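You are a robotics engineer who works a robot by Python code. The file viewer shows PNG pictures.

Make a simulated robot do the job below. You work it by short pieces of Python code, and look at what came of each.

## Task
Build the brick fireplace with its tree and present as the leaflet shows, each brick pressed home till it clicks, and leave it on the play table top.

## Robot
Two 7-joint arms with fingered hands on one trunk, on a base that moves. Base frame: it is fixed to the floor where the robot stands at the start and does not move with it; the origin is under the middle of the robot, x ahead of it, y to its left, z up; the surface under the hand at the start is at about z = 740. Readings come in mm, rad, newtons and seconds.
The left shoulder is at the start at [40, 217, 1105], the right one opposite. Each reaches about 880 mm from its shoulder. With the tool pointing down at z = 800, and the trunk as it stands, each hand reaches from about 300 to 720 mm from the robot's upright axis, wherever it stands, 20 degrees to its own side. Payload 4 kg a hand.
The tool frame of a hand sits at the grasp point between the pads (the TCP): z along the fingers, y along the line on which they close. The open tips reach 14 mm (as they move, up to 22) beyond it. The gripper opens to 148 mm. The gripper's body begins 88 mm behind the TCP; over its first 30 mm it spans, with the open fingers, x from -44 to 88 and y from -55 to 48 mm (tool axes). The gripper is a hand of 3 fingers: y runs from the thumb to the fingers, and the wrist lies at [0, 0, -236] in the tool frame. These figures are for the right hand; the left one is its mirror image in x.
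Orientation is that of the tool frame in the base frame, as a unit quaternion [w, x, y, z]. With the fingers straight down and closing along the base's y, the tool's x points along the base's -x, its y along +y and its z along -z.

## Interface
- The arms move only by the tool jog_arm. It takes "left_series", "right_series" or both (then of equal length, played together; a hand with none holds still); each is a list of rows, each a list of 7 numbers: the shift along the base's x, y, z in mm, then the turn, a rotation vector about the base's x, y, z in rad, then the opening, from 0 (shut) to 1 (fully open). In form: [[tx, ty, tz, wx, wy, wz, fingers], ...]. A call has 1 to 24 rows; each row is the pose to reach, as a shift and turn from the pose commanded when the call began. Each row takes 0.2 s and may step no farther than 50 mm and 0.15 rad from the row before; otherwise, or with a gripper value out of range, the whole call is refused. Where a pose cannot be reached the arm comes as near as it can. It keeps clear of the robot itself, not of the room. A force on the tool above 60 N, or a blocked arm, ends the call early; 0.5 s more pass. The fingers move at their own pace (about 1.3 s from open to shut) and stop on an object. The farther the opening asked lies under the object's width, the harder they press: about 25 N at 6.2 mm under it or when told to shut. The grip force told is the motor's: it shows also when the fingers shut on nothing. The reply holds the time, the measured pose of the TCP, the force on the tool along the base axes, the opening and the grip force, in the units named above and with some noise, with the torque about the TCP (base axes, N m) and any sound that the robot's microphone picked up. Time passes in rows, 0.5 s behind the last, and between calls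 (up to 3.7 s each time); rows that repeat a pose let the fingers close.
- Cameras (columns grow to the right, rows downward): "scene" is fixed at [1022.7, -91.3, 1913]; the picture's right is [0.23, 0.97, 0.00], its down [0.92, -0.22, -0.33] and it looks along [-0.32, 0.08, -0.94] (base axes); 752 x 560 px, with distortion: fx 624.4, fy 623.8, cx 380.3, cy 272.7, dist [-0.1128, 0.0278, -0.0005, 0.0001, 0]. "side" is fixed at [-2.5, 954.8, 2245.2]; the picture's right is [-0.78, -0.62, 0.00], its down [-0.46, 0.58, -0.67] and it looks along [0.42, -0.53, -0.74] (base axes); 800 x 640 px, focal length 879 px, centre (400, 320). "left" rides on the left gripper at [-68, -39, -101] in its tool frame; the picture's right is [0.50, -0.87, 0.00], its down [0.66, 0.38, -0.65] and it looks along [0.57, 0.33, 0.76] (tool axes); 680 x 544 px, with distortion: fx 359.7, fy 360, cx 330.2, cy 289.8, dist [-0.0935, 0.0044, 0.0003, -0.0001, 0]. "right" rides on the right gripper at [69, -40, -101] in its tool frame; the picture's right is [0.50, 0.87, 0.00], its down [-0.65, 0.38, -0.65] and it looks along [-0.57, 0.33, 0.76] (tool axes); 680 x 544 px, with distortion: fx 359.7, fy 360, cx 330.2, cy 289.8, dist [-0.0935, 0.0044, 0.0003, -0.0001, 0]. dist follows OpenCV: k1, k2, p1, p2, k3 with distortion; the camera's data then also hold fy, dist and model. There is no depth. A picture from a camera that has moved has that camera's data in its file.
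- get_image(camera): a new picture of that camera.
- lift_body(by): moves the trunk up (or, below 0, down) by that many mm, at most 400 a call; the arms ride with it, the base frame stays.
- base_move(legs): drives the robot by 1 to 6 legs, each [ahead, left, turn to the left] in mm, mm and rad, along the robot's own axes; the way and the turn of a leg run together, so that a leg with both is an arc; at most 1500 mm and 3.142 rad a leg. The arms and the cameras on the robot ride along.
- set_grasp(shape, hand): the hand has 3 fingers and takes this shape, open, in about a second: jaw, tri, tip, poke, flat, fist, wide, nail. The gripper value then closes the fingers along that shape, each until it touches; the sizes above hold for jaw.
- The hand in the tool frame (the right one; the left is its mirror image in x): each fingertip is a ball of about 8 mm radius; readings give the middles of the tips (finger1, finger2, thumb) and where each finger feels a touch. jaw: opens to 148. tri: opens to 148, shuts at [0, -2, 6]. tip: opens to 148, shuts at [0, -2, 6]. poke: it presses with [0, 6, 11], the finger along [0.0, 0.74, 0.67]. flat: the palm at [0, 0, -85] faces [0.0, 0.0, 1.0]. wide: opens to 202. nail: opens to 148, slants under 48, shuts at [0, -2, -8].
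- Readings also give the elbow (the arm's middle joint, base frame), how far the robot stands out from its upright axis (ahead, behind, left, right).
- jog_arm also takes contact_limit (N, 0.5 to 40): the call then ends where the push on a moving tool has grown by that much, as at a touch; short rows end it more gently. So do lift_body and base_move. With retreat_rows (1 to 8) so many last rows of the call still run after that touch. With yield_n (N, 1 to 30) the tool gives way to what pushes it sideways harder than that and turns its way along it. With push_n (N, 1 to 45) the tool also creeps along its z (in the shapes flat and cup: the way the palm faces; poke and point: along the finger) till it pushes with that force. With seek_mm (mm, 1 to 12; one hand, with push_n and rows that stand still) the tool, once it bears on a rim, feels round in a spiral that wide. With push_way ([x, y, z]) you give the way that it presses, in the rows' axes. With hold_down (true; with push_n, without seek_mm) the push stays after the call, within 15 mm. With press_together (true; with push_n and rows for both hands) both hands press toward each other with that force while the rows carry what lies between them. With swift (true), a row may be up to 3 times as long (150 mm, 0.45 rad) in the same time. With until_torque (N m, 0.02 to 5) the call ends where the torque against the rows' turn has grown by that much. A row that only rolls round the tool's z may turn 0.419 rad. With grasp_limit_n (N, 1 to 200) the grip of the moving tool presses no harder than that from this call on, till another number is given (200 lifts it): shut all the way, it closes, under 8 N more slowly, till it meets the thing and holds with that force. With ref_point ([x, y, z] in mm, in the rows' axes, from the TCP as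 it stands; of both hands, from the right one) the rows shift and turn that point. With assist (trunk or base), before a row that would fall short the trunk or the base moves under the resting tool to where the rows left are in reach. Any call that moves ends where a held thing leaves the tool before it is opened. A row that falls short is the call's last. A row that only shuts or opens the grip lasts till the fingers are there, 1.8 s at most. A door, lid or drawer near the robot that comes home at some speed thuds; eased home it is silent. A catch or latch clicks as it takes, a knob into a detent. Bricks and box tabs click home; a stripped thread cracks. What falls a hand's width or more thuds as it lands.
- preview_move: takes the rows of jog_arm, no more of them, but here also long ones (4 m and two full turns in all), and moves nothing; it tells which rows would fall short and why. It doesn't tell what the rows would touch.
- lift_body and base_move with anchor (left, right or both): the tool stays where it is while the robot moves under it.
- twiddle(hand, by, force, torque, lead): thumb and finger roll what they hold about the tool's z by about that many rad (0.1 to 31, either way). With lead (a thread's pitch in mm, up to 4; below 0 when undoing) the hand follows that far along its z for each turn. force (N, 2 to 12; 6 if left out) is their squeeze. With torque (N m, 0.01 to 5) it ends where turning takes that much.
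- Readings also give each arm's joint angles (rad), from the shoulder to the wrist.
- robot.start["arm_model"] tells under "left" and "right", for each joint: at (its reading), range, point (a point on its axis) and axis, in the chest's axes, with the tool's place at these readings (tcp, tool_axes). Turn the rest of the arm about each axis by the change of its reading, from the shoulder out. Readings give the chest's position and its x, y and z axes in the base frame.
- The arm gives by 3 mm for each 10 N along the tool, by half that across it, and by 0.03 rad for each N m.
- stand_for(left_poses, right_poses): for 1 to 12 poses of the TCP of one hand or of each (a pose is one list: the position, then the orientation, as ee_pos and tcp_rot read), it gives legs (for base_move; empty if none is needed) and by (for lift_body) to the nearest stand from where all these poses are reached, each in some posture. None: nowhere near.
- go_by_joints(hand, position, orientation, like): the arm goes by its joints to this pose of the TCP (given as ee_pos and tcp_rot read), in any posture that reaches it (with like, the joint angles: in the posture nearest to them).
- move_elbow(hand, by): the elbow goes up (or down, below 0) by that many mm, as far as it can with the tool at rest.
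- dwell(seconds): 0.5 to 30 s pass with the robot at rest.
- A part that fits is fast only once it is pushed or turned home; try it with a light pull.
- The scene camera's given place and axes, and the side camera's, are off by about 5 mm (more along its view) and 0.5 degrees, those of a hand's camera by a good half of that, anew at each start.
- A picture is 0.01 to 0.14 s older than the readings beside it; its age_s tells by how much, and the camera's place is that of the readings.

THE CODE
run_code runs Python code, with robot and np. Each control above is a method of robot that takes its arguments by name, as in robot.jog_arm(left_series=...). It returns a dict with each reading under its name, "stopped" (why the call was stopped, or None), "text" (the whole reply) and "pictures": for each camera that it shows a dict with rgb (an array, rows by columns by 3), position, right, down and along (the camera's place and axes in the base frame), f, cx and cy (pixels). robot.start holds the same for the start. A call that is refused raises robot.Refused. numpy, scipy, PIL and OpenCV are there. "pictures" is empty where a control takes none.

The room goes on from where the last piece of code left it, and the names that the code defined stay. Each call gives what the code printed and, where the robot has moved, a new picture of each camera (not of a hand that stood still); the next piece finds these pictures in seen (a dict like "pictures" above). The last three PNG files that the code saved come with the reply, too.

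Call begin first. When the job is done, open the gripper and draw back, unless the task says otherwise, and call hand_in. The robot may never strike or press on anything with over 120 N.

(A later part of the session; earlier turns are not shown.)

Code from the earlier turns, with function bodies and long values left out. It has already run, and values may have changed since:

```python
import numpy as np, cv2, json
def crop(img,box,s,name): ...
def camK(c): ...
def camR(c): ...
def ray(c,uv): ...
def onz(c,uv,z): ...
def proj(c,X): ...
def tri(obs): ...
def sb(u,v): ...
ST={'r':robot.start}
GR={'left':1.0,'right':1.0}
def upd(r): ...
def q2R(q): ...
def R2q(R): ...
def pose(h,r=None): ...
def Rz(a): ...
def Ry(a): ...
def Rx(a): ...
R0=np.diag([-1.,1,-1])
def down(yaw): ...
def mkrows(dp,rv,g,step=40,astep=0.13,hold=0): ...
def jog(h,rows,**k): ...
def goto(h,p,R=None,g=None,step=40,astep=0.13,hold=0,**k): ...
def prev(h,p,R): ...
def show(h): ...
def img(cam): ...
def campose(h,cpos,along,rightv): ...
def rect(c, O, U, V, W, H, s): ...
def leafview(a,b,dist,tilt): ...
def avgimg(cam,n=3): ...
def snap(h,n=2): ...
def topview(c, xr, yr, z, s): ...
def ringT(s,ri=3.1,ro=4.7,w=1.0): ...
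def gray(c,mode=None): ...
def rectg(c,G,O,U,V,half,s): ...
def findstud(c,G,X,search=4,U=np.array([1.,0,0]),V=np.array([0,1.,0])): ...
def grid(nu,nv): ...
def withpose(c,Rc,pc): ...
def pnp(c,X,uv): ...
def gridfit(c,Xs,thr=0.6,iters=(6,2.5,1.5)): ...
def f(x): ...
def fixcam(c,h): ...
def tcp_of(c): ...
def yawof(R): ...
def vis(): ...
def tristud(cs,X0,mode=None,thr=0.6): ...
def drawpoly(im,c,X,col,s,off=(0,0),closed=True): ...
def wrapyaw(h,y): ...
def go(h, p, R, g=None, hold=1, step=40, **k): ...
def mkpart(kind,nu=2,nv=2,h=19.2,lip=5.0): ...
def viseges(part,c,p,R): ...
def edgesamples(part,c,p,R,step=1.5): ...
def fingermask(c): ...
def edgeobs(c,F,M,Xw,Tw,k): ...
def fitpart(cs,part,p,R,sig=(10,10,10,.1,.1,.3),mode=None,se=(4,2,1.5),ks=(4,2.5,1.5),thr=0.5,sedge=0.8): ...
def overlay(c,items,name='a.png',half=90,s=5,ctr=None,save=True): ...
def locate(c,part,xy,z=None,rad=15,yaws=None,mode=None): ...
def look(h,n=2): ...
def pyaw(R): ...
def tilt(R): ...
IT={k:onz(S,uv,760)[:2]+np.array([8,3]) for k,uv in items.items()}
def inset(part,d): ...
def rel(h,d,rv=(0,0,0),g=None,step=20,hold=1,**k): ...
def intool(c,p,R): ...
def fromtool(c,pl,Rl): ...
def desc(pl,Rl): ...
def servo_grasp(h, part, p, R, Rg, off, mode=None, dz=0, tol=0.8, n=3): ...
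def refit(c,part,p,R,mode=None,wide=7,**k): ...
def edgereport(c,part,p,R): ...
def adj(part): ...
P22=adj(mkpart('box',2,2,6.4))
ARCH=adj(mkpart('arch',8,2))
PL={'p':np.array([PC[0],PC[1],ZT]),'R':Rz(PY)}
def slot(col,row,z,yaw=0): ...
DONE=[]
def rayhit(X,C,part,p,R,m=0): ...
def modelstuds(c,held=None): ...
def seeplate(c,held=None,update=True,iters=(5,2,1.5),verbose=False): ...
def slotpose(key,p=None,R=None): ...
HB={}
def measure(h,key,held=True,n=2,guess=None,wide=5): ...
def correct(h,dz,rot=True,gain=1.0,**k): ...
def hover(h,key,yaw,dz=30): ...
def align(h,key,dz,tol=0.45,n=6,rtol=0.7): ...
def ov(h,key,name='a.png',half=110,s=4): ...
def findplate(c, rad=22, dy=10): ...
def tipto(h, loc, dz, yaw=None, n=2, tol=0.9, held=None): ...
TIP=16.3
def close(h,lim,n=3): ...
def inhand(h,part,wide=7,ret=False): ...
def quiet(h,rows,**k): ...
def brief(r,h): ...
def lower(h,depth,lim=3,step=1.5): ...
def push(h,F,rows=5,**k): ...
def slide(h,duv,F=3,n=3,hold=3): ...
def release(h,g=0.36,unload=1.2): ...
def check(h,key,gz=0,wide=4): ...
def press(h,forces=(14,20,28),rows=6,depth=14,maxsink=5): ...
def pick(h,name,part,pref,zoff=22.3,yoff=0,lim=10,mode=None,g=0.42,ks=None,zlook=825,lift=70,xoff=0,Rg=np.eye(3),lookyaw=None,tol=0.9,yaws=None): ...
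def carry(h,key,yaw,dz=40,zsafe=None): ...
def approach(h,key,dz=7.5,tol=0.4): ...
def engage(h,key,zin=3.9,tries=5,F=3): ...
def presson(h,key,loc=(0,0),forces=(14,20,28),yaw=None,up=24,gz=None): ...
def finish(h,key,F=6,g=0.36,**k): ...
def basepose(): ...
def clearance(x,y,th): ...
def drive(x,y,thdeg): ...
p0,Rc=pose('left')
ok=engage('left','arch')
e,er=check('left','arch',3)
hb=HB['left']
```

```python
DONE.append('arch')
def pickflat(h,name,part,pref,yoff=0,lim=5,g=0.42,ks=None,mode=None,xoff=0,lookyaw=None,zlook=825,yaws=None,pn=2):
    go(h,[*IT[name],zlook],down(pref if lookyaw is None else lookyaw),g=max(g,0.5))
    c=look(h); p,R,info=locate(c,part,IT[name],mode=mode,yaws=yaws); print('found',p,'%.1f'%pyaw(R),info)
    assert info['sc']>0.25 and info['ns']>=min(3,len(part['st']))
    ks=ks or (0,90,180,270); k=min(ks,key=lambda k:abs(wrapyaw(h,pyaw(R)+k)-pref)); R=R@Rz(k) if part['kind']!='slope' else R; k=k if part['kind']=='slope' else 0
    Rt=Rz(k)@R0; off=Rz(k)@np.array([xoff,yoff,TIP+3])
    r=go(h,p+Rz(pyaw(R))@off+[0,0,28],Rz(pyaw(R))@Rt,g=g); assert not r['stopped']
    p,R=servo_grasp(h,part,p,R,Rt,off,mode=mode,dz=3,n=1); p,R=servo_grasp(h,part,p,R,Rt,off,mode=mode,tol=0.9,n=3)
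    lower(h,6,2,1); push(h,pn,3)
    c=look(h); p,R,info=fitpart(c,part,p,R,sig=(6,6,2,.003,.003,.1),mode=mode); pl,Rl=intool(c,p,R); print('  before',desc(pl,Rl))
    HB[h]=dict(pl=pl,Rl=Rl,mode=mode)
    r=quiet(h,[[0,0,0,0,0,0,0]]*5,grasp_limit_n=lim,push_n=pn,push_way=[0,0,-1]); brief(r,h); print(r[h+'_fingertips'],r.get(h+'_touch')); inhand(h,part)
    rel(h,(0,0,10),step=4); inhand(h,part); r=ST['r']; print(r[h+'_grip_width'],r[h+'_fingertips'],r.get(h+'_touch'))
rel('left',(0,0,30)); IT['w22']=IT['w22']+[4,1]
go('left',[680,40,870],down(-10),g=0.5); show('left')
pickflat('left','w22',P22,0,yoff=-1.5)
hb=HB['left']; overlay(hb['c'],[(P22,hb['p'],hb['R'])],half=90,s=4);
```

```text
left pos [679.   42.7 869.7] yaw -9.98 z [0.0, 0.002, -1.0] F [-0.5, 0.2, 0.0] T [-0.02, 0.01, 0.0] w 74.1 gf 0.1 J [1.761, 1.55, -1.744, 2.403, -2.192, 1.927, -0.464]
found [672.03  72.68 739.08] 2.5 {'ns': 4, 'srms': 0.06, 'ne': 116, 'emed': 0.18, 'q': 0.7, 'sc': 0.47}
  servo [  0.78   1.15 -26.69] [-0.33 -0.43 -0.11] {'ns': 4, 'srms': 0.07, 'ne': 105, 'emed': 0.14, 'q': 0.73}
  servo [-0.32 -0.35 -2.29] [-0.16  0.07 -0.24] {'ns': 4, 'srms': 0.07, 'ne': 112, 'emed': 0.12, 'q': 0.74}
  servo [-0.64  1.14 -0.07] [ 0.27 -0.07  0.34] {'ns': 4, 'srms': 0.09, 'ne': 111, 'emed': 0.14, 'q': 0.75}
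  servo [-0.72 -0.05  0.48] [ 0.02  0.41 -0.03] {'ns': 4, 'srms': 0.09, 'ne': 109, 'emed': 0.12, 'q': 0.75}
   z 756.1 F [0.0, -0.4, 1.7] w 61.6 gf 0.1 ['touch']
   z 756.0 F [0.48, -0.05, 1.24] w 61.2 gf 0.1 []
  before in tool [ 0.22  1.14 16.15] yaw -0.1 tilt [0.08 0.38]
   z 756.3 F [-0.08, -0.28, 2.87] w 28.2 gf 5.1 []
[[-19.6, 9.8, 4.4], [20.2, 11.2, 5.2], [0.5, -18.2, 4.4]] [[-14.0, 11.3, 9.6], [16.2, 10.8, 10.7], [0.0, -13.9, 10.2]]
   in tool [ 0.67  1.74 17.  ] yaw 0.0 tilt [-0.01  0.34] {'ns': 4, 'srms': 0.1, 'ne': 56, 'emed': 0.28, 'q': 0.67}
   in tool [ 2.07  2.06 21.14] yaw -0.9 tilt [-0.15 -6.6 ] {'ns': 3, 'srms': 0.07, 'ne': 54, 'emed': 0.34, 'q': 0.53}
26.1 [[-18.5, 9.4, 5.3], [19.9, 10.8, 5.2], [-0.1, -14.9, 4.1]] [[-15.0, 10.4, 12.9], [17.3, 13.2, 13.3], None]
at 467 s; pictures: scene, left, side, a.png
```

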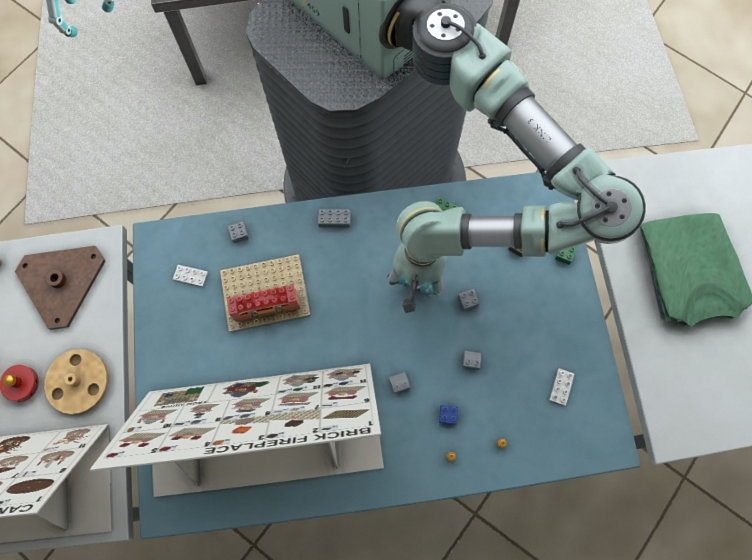

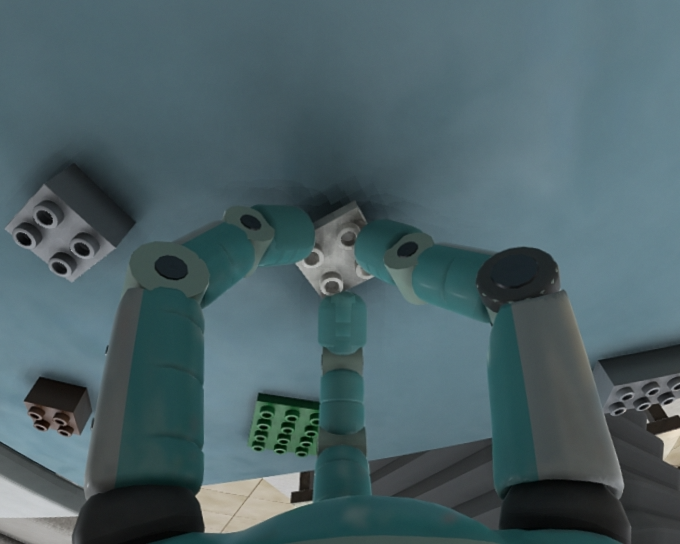

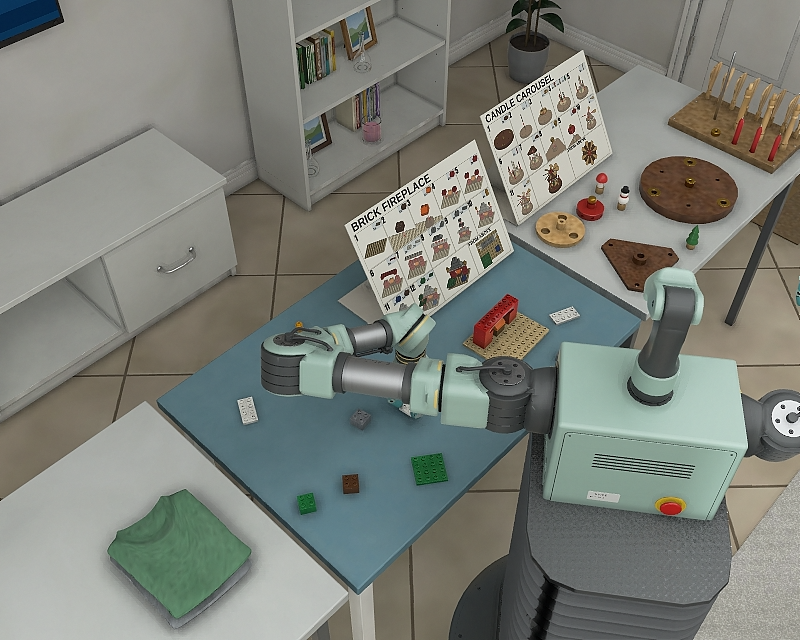

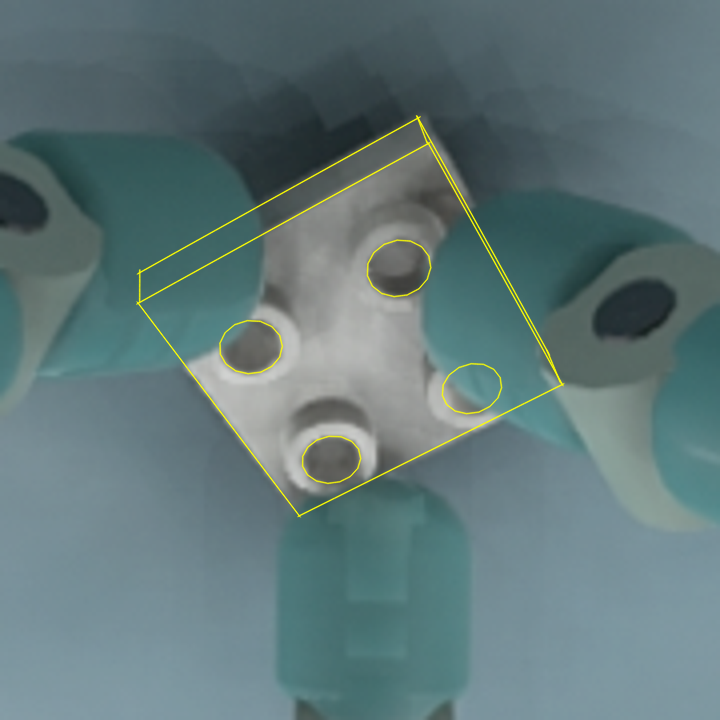

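```python
lower('left',6,1.5,1); jog('left',[[0,0,0,0,0,0,0.42]]*2); rel('left',(0,0,45))
upd(robot.set_grasp(shape='nail',hand='left')); GR['left']=1
for g in (0.45,0.41,0.38,0.35,0.32):
    r=jog('left',[[0,0,0,0,0,0,g]]*3); print(g,r['left_grip_width'],r['left_fingertips'])
c=look('left'); p,R,info=locate(c,P22,IT['w22']); print(p,pyaw(R),info)
overlay(c,[(P22,p,R)],half=(160,100),s=3);
```

```text
z 758.1 F [1.3, 0.8, 0.1] w 25.9 gf 4.8 ['touch']
0.45 67.8 [[-35.2, 20.4, 2.1], [34.9, 20.6, 2.9], [-0.1, -40.5, 4.8]]
0.41 61.0 [[-33.0, 19.3, -1.5], [33.7, 19.1, -1.3], [-0.3, -38.3, -0.2]]
0.38 55.7 [[-29.7, 17.1, -2.8], [29.6, 17.0, -3.8], [0.9, -35.8, -3.1]]
0.35 51.9 [[-29.0, 16.6, -6.4], [29.4, 17.4, -5.8], [-0.6, -33.7, -5.5]]
0.32 48.2 [[-27.8, 16.2, -8.2], [27.0, 14.6, -7.5], [0.1, -31.8, -8.3]]
[670.98  73.76 739.24] 1.5716176381064164 {'ns': 4, 'srms': 0.05, 'ne': 116, 'emed': 0.15, 'q': 0.73, 'sc': 0.48}
at 479 s; pictures: scene, left, side, a.png
```

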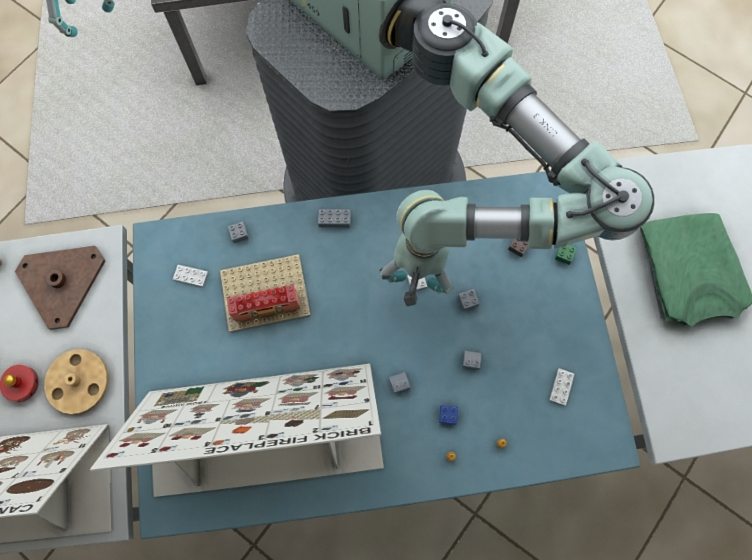

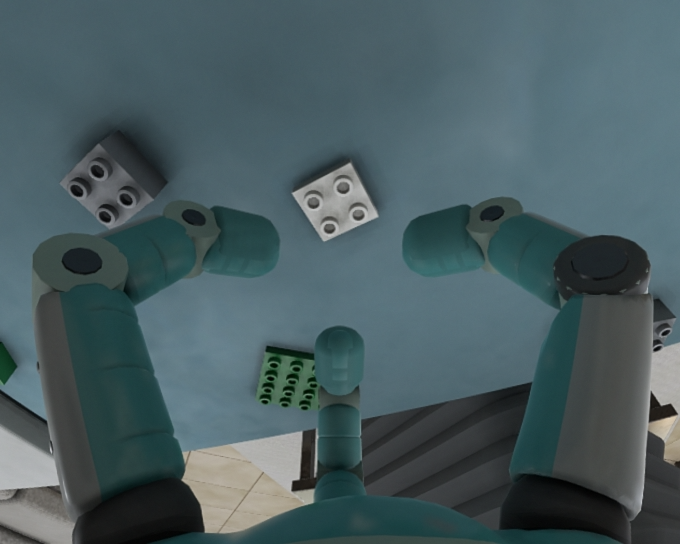

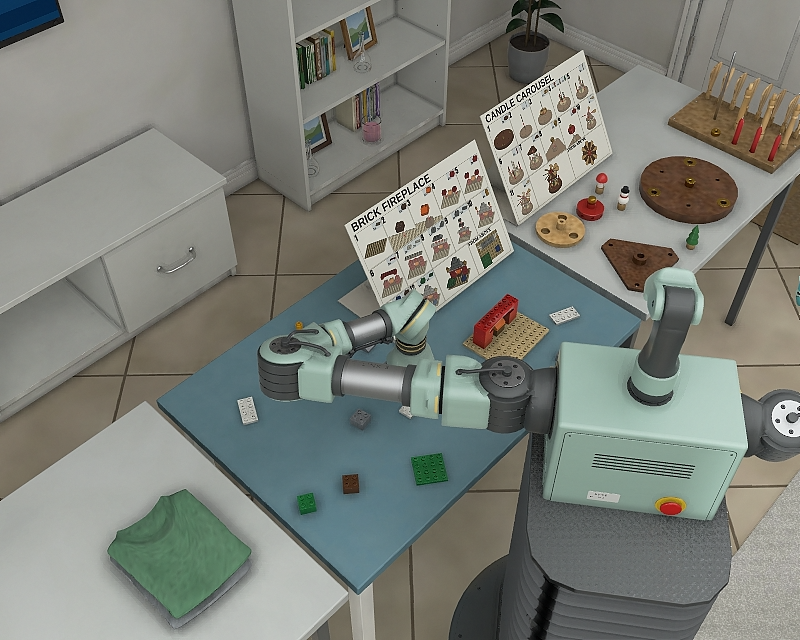

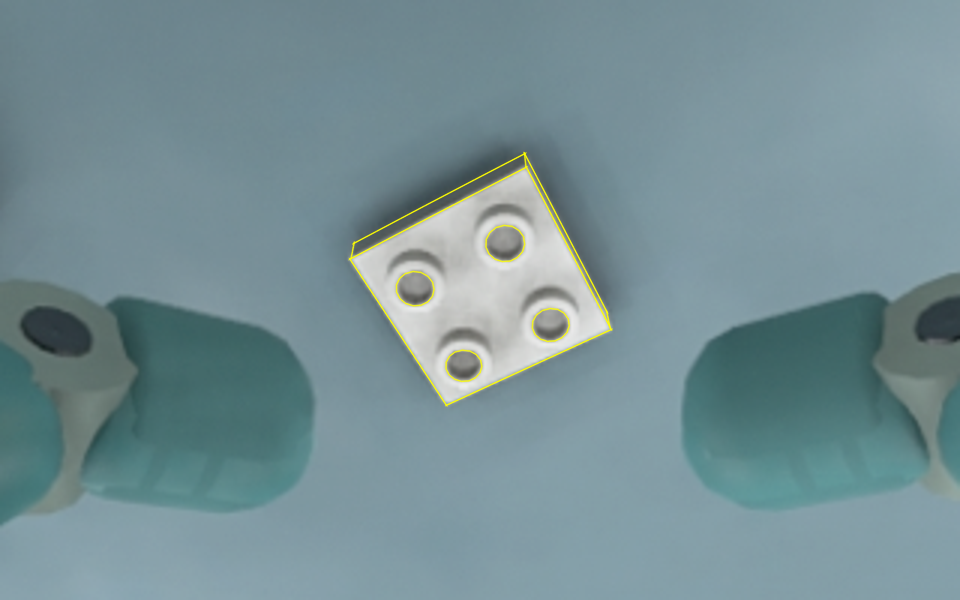

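```python
p,R=servo_grasp('left',P22,p,R,down(0),(0,-1.5,20),n=1)
p,R=servo_grasp('left',P22,p,R,down(0),(0,-1.5,13),n=3,tol=0.7)
lower('left',16,2,1); r=push('left',3,4); print(r['left_fingertips'],r.get('left_touch'))
c=look('left'); p,R,info=fitpart(c,P22,p,R,sig=(6,6,2,.003,.003,.1)); pl,Rl=intool(c,p,R); print('  before',desc(pl,Rl),info)
HB['left']=dict(pl=pl,Rl=Rl,mode=None); overlay(c,[(P22,p,R)],'a.png',half=100,s=4);
```

```text
servo [ -0.53  -0.34 -43.75] [-0.19  0.17 -1.11] {'ns': 4, 'srms': 0.05, 'ne': 115, 'emed': 0.16, 'q': 0.73}
  servo [-1.3   0.25 -7.88] [ 0.26 -0.08 -0.01] {'ns': 4, 'srms': 0.09, 'ne': 109, 'emed': 0.11, 'q': 0.77}
  servo [ 0.15 -0.08 -0.3 ] [-0.36 -0.02  0.02] {'ns': 4, 'srms': 0.08, 'ne': 107, 'emed': 0.12, 'q': 0.75}
   z 740.7 F [0.1, 0.1, 0.3] w 48.3 gf 0.0 ['touch']
   z 738.9 F [-0.18, -0.2, 2.66] w 48.3 gf 0.0 []
[[-27.3, 16.1, -7.8], [27.0, 15.5, -8.2], [0.1, -31.8, -8.3]] [[-24.5, 13.4, 0.2], [24.2, 13.6, 0.5], [0.2, -29.1, 0.6]]
  before in tool [-0.53  1.84  0.64] yaw -0.1 tilt [-0.17  0.24] {'ns': 4, 'srms': 0.09, 'ne': 100, 'emed': 0.19, 'q': 0.76}
at 485 s; pictures: scene, left, side, a.png
```

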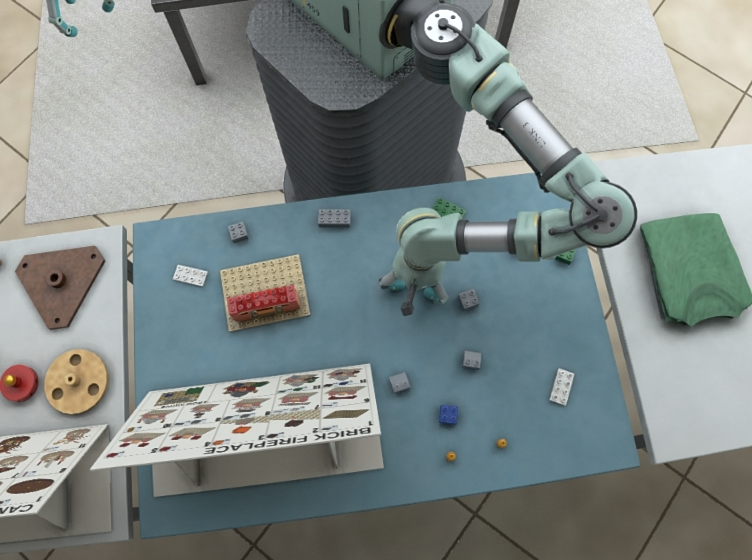

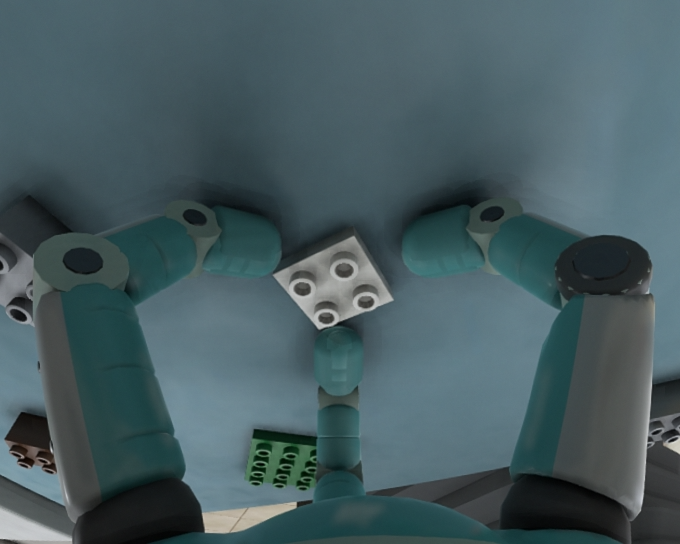

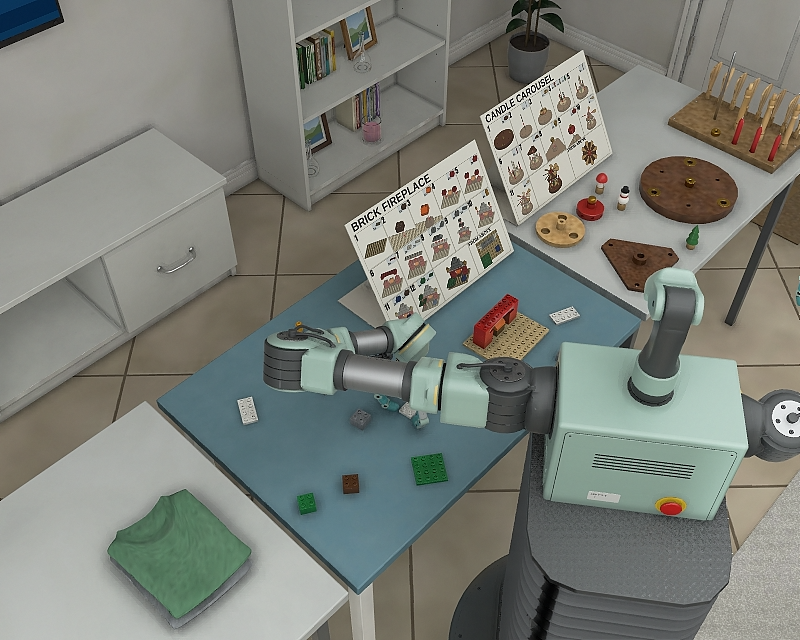

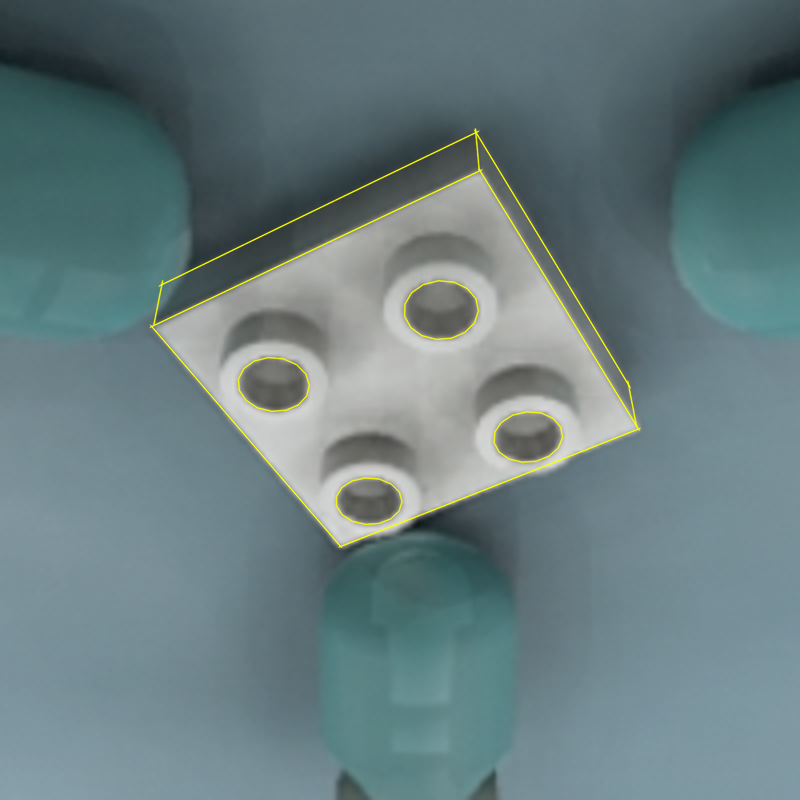

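```python
h='left'
r=quiet(h,[[0,0,0,0,0,0,0]]*6,grasp_limit_n=5,push_n=3,push_way=[0,0,-1]); brief(r,h); print(r[h+'_fingertips'],r.get(h+'_touch')); inhand(h,P22)
rel(h,(0,0,10),step=4); inhand(h,P22); r=ST['r']; print(r[h+'_grip_width'],r[h+'_fingertips'],r.get(h+'_touch'))
upd(robot.dwell(seconds=3)); inhand(h,P22); r=ST['r']; print(r[h+'_grip_width'],r[h+'_fingertips'],r.get(h+'_touch'))
hb=HB['left']; overlay(hb['c'],[(P22,hb['p'],hb['R'])],half=90,s=4);
```

```text
z 739.5 F [0.25, 0.23, 2.43] w 32.4 gf 4.5 []
[[-22.4, 10.9, -9.1], [23.4, 11.6, -10.2], [0.4, -20.1, -9.0]] [[-15.6, 11.4, -2.9], [16.4, 13.4, -2.2], [0.3, -14.0, -7.2]]
   in tool [-0.04  1.59 -0.07] yaw 0.7 tilt [-0.63  0.45] {'ns': 4, 'srms': 0.06, 'ne': 62, 'emed': 0.29, 'q': 0.76}
   in tool [0.09 1.93 0.38] yaw 0.4 tilt [-0.33 -0.02] {'ns': 4, 'srms': 0.09, 'ne': 63, 'emed': 0.27, 'q': 0.75}
31.5 [[-23.3, 11.9, -7.9], [23.4, 11.6, -10.2], [0.4, -20.1, -9.0]] [[-14.4, 13.2, -2.6], [16.2, 13.3, -3.2], [0.1, -13.9, -5.5]]
   in tool [0.41 2.32 0.92] yaw -0.4 tilt [-0.83 -1.11] {'ns': 4, 'srms': 0.08, 'ne': 69, 'emed': 0.34, 'q': 0.77}
31.3 [[-23.3, 11.9, -7.9], [22.9, 12.1, -8.2], [-0.3, -20.1, -8.4]] [[-15.5, 12.5, -2.5], [15.9, 13.8, -1.7], [0.7, -13.5, -6.0]]
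at 491 s; pictures: scene, left, side, a.png
```

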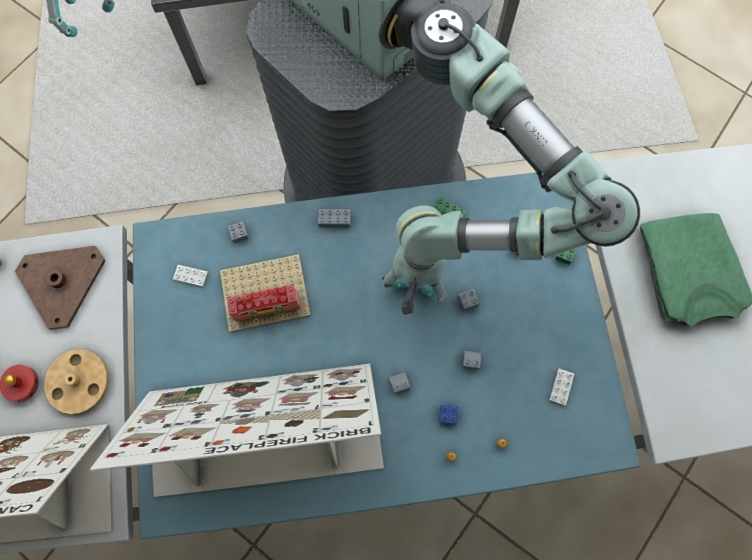

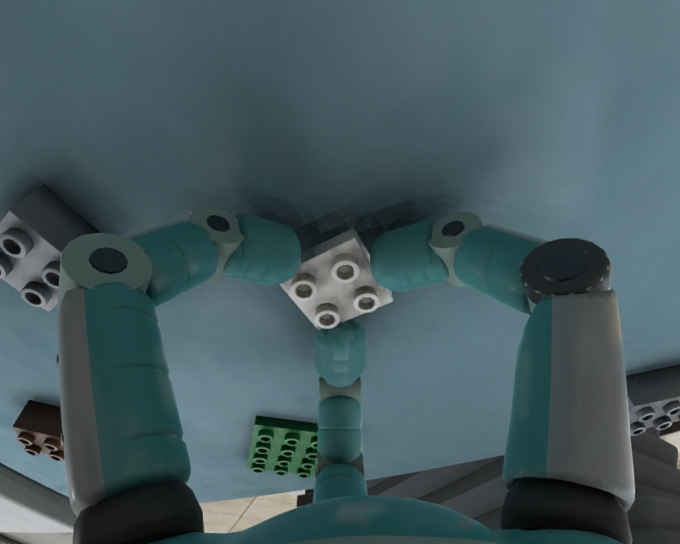

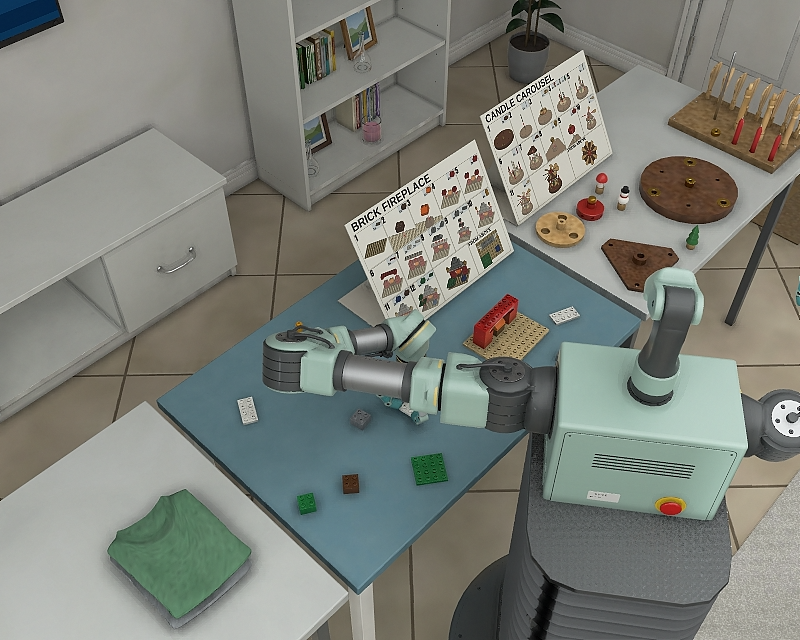

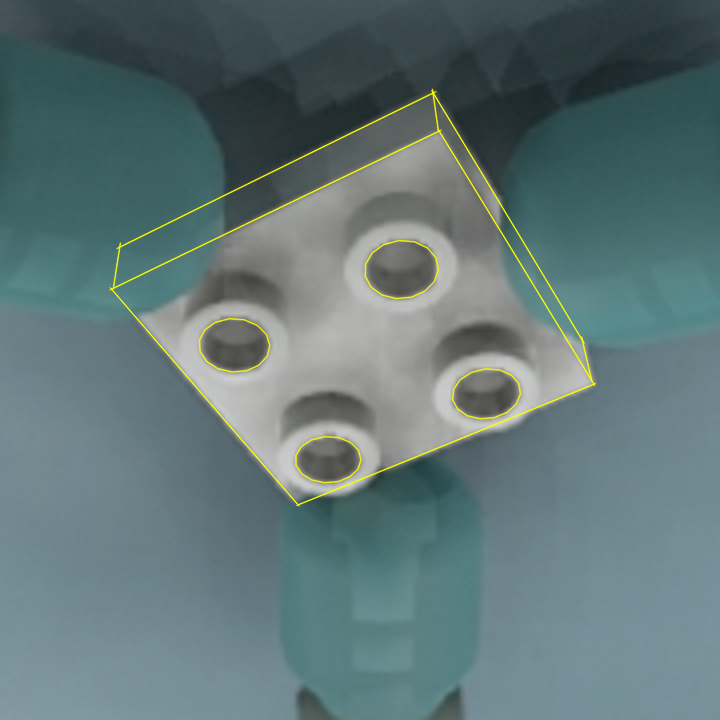

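```python
z0=HB[h]['pl'][2]; upd(robot.dwell(seconds=6)); inhand(h,P22); r=ST['r']; print(r[h+'_grip_width'],r[h+'_fingertips'],r.get(h+'_touch'))
if abs(HB[h]['pl'][2]-z0)<0.4:
    rel(h,(0,0,90),step=15); inhand(h,P22)
    carry(h,'wM',-2,dz=30); show(h); approach(h,'wM',tol=0.5); ov(h,'wM')
```

```text
in tool [0.51 1.68 1.75] yaw -0.5 tilt [-0.66 -4.52] {'ns': 4, 'srms': 0.08, 'ne': 60, 'emed': 0.24, 'q': 0.76}
31.8 [[-22.1, 10.5, -7.6], [22.9, 12.1, -8.2], [0.1, -20.1, -8.9]] [[-15.0, 11.7, -1.2], [15.9, 13.2, -2.7], [-2.4, -13.5, -2.9]]
at 497 s; pictures: scene, side
```

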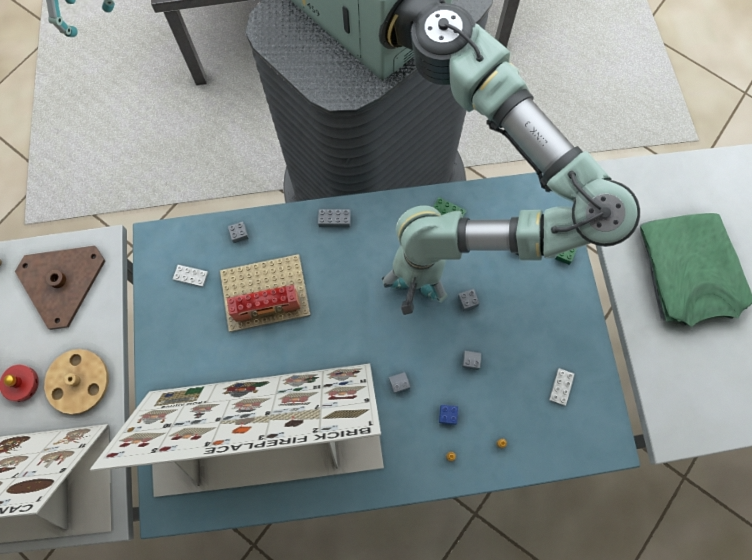

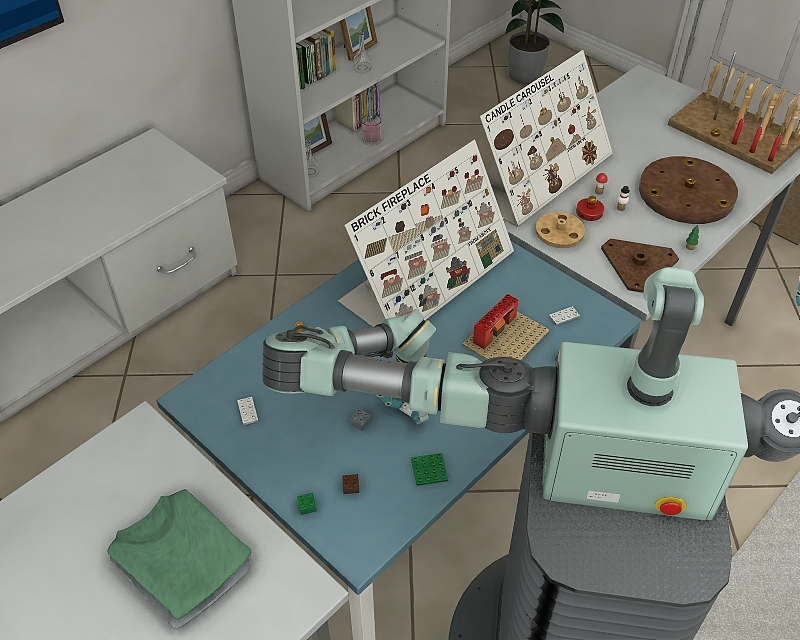

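```python
for i in range(3):
    upd(robot.dwell(seconds=5)); inhand(h,P22); r=ST['r']; print(r[h+'_grip_width'],r[h+'_fingertips'],r.get(h+'_touch'))
hb=HB['left']; overlay(hb['c'],[(P22,hb['p'],hb['R'])],half=90,s=4);
```

```text
in tool [0.5  1.67 1.74] yaw -0.6 tilt [-0.67 -4.52] {'ns': 4, 'srms': 0.08, 'ne': 60, 'emed': 0.22, 'q': 0.76}
31.8 [[-22.1, 10.5, -7.6], [22.9, 12.1, -8.2], [0.1, -20.1, -8.9]] [[-15.6, 12.2, -1.3], [15.3, 12.9, -3.4], [-2.3, -14.3, -2.6]]
   in tool [0.5  1.67 1.74] yaw -0.5 tilt [-0.67 -4.51] {'ns': 4, 'srms': 0.08, 'ne': 61, 'emed': 0.24, 'q': 0.76}
31.8 [[-22.1, 10.5, -7.6], [22.9, 12.1, -8.2], [0.1, -20.1, -8.9]] [[-14.6, 12.1, -1.2], [15.8, 13.4, -3.0], [-2.9, -13.9, -3.3]]
   in tool [0.49 1.67 1.73] yaw -0.5 tilt [-0.67 -4.51] {'ns': 4, 'srms': 0.08, 'ne': 60, 'emed': 0.24, 'q': 0.76}
31.8 [[-22.1, 10.5, -7.6], [22.9, 12.1, -8.2], [0.1, -20.1, -8.9]] [[-14.5, 12.2, -2.3], [15.7, 12.7, -2.7], [-2.0, -14.1, -3.2]]
at 512 s; pictures: scene, side, a.png
```

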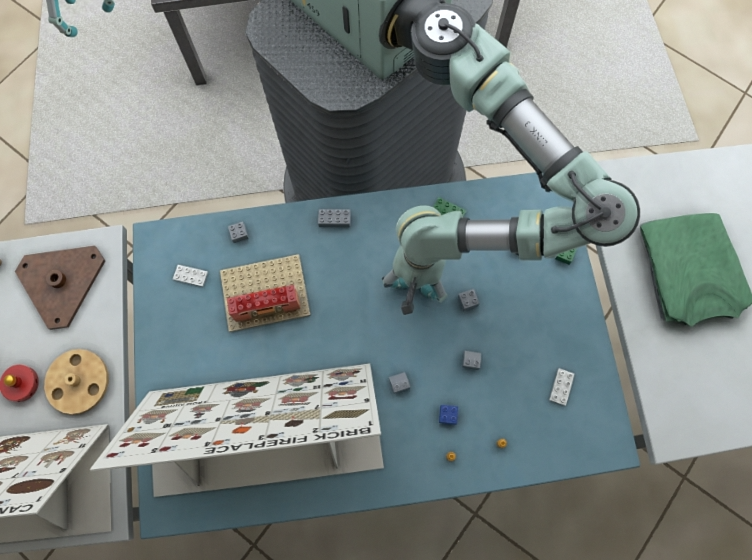

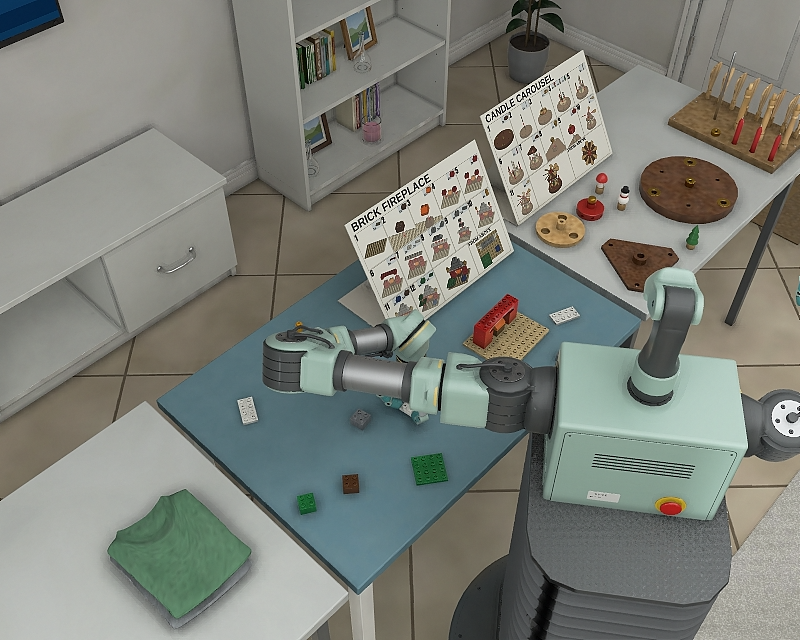

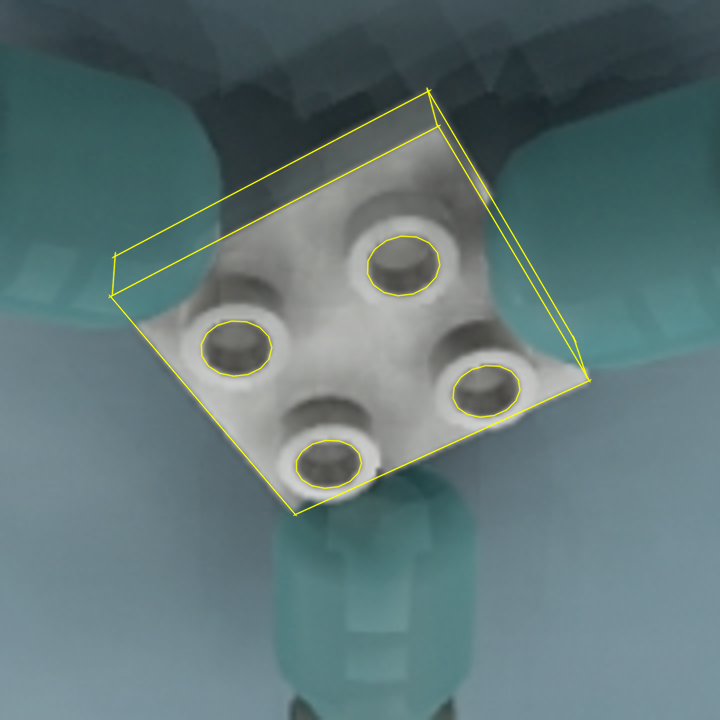

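```python
rel(h,(0,0,100),step=15); inhand(h,P22)
pt,Rt=hover(h,'wM',-2,35); go(h,pt,Rt,step=20); show(h)
approach(h,'wM',tol=0.45); ov(h,'wM')
```

```text
in tool [0.52 1.7  1.75] yaw -0.6 tilt [-0.6  -4.42] {'ns': 4, 'srms': 0.09, 'ne': 65, 'emed': 0.27, 'q': 0.76}
left pos [ 655.9 -224.   840.7] yaw -0.67 z [-0.01, -0.078, -0.997] F [-0.2, 0.0, -0.6] T [-0.04, 0.03, -0.03] w 31.7 gf 4.9 J [1.534, 0.829, -1.609, 1.813, -2.18, 1.73, -0.075]
 err uvz [-1.63 -0.86 35.25] rot [ 0.06 -0.14 -0.28] | b 4 0.09 61 0.32 | pl 7 0.19 [-0.5, -1.3, 0.5] -0.1 | in tool [0.62 1.77 1.91] yaw -0.5 tilt [-0.49 -4.42]
 err uvz [-0.32  0.56 19.54] rot [-0.11 -0.01  0.22] | b 4 0.07 59 0.31 | pl 9 0.15 [-0.2, -0.9, 0.4] 0.02 | in tool [0.72 1.84 2.04] yaw -0.5 tilt [-0.47 -4.52]
 err uvz [ 0.5  -0.43  7.53] rot [ 0.01 -0.01  0.2 ] | b 4 0.09 63 0.33 | pl 11 0.09 [0.1, -0.4, -0.1] 0.0 | in tool [0.63 1.79 1.93] yaw -0.5 tilt [-0.55 -4.49]
 err uvz [0.81 0.49 7.84] rot [-0.02 -0.04  0.17] | b 4 0.09 62 0.3 | pl 10 0.1 [0.0, -0.7, -0.3] 0.02 | in tool [0.62 1.77 1.9 ] yaw -0.5 tilt [-0.5  -4.45]
 err uvz [-0.16 -0.4   8.22] rot [ 0.1  -0.08  0.16] | b 4 0.09 64 0.34 | pl 10 0.16 [0.3, 0.5, 0.2] 0.02 | in tool [0.57 1.77 1.88] yaw -0.6 tilt [-0.62 -4.51]
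at 520 s; pictures: scene, left, side, a.png
```

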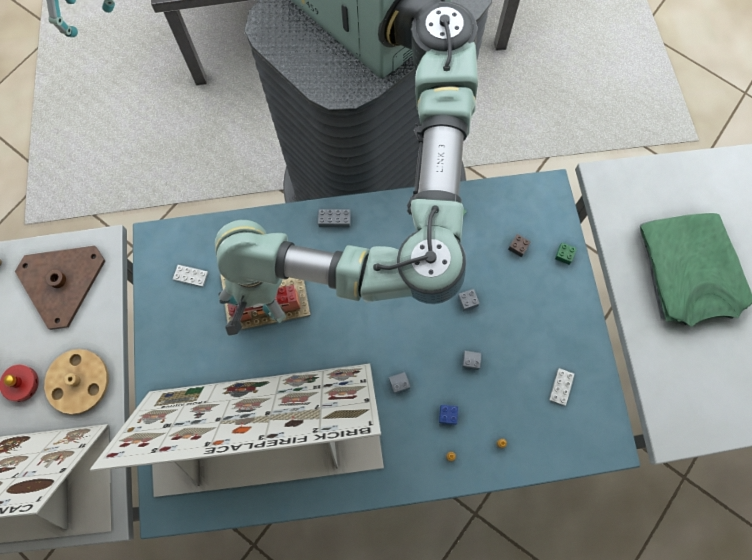

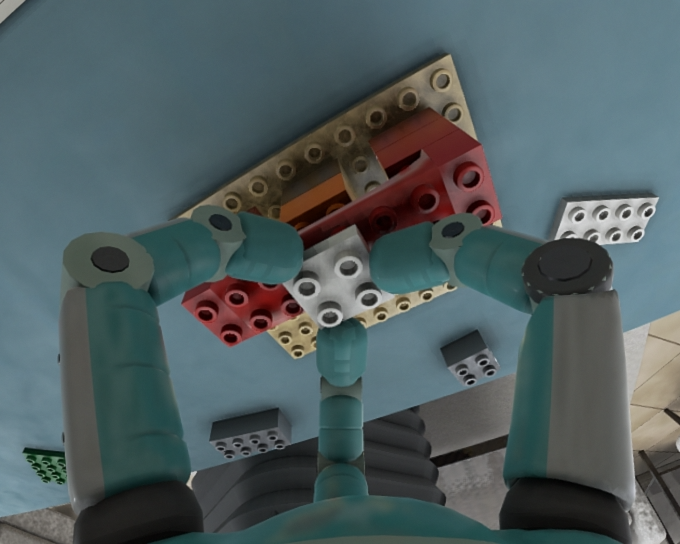

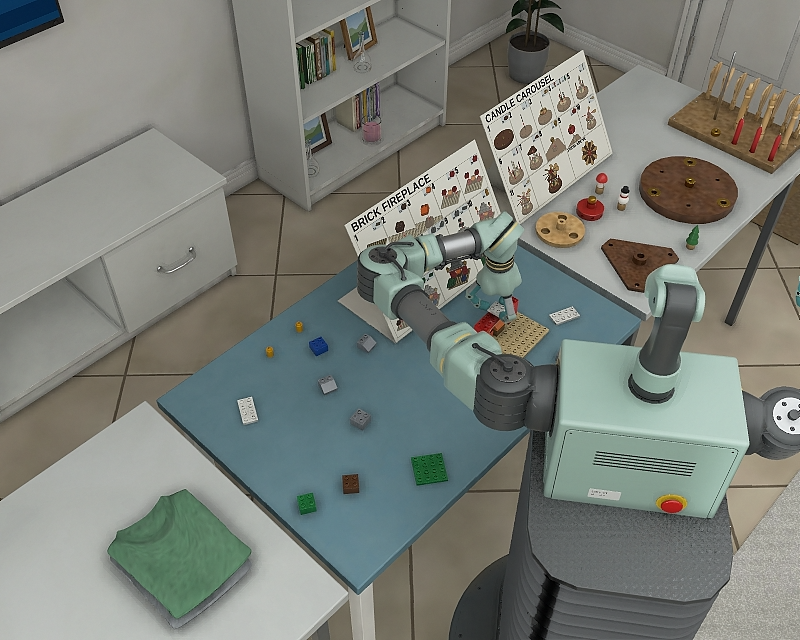

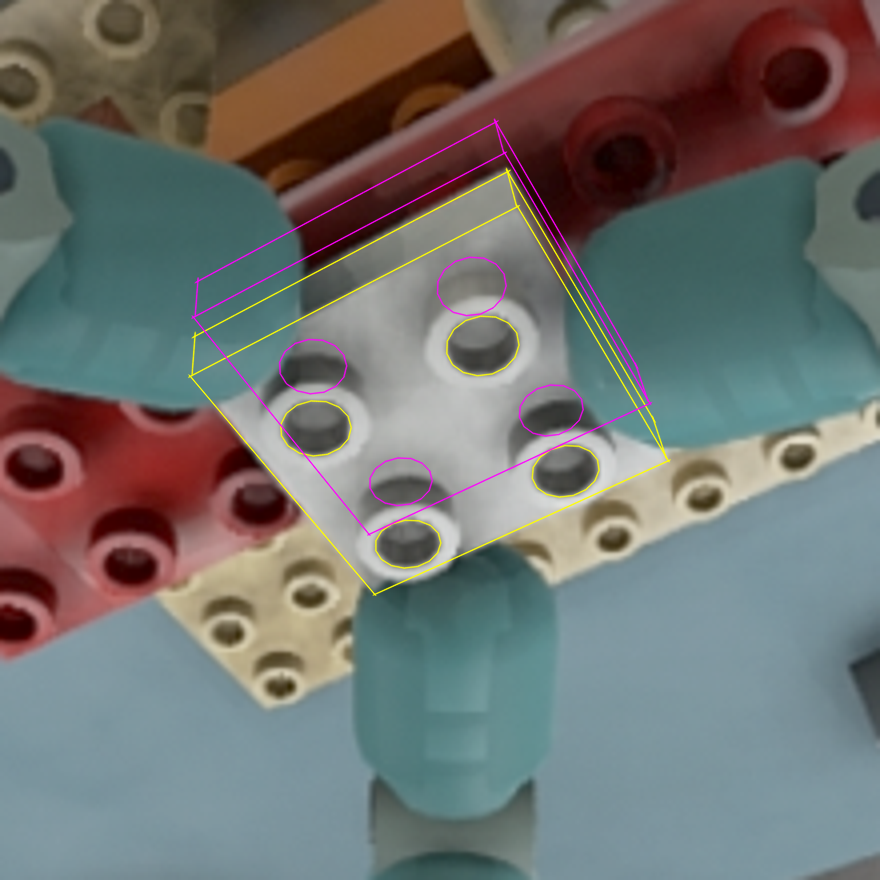

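```python
correct(h,6.0); measure(h,'wM')
lower(h,4,1.5,0.8); e,er=measure(h,'wM'); print(ST['r'].get('left_touch'))
push(h,1.5,4); e,er=measure(h,'wM'); print(ST['r'].get('left_touch')); ov(h,'wM')
```

```text
err uvz [-0.54  0.36  5.46] rot [ 0.04 -0.12  0.19] | b 4 0.11 62 0.33 | pl 11 0.08 [-0.6, 0.1, -0.1] -0.03 | in tool [0.57 1.74 1.85] yaw -0.5 tilt [-0.56 -4.37]
   z 808.4 F [0.3, -0.8, -0.4] w 31.7 gf 5.2 ['touch']
 err uvz [0.2  0.28 3.68] rot [ 0.09 -0.84  0.06] | b 4 0.09 64 0.34 | pl 13 0.07 [-0.1, -0.4, -0.5] 0.09 | in tool [0.47 1.75 1.67] yaw -0.6 tilt [-0.59 -3.65]
[[-15.4, 11.7, -2.4], [16.3, 13.3, -3.1], [-3.1, -14.2, -3.8]]
   z 808.2 F [0.34, 0.55, 1.5] w 31.7 gf 5.2 []
 err uvz [0.21 0.31 3.64] rot [ 0.23 -0.94  0.07] | b 4 0.09 63 0.33 | pl 13 0.09 [0.3, -0.5, -0.4] -0.04 | in tool [0.39 1.78 1.47] yaw -0.6 tilt [-0.71 -3.64]
[[-15.6, 12.4, -1.0], [16.2, 12.7, -3.5], [-2.2, -13.7, -4.4]]
at 523 s; pictures: scene, left, side, a.png
```

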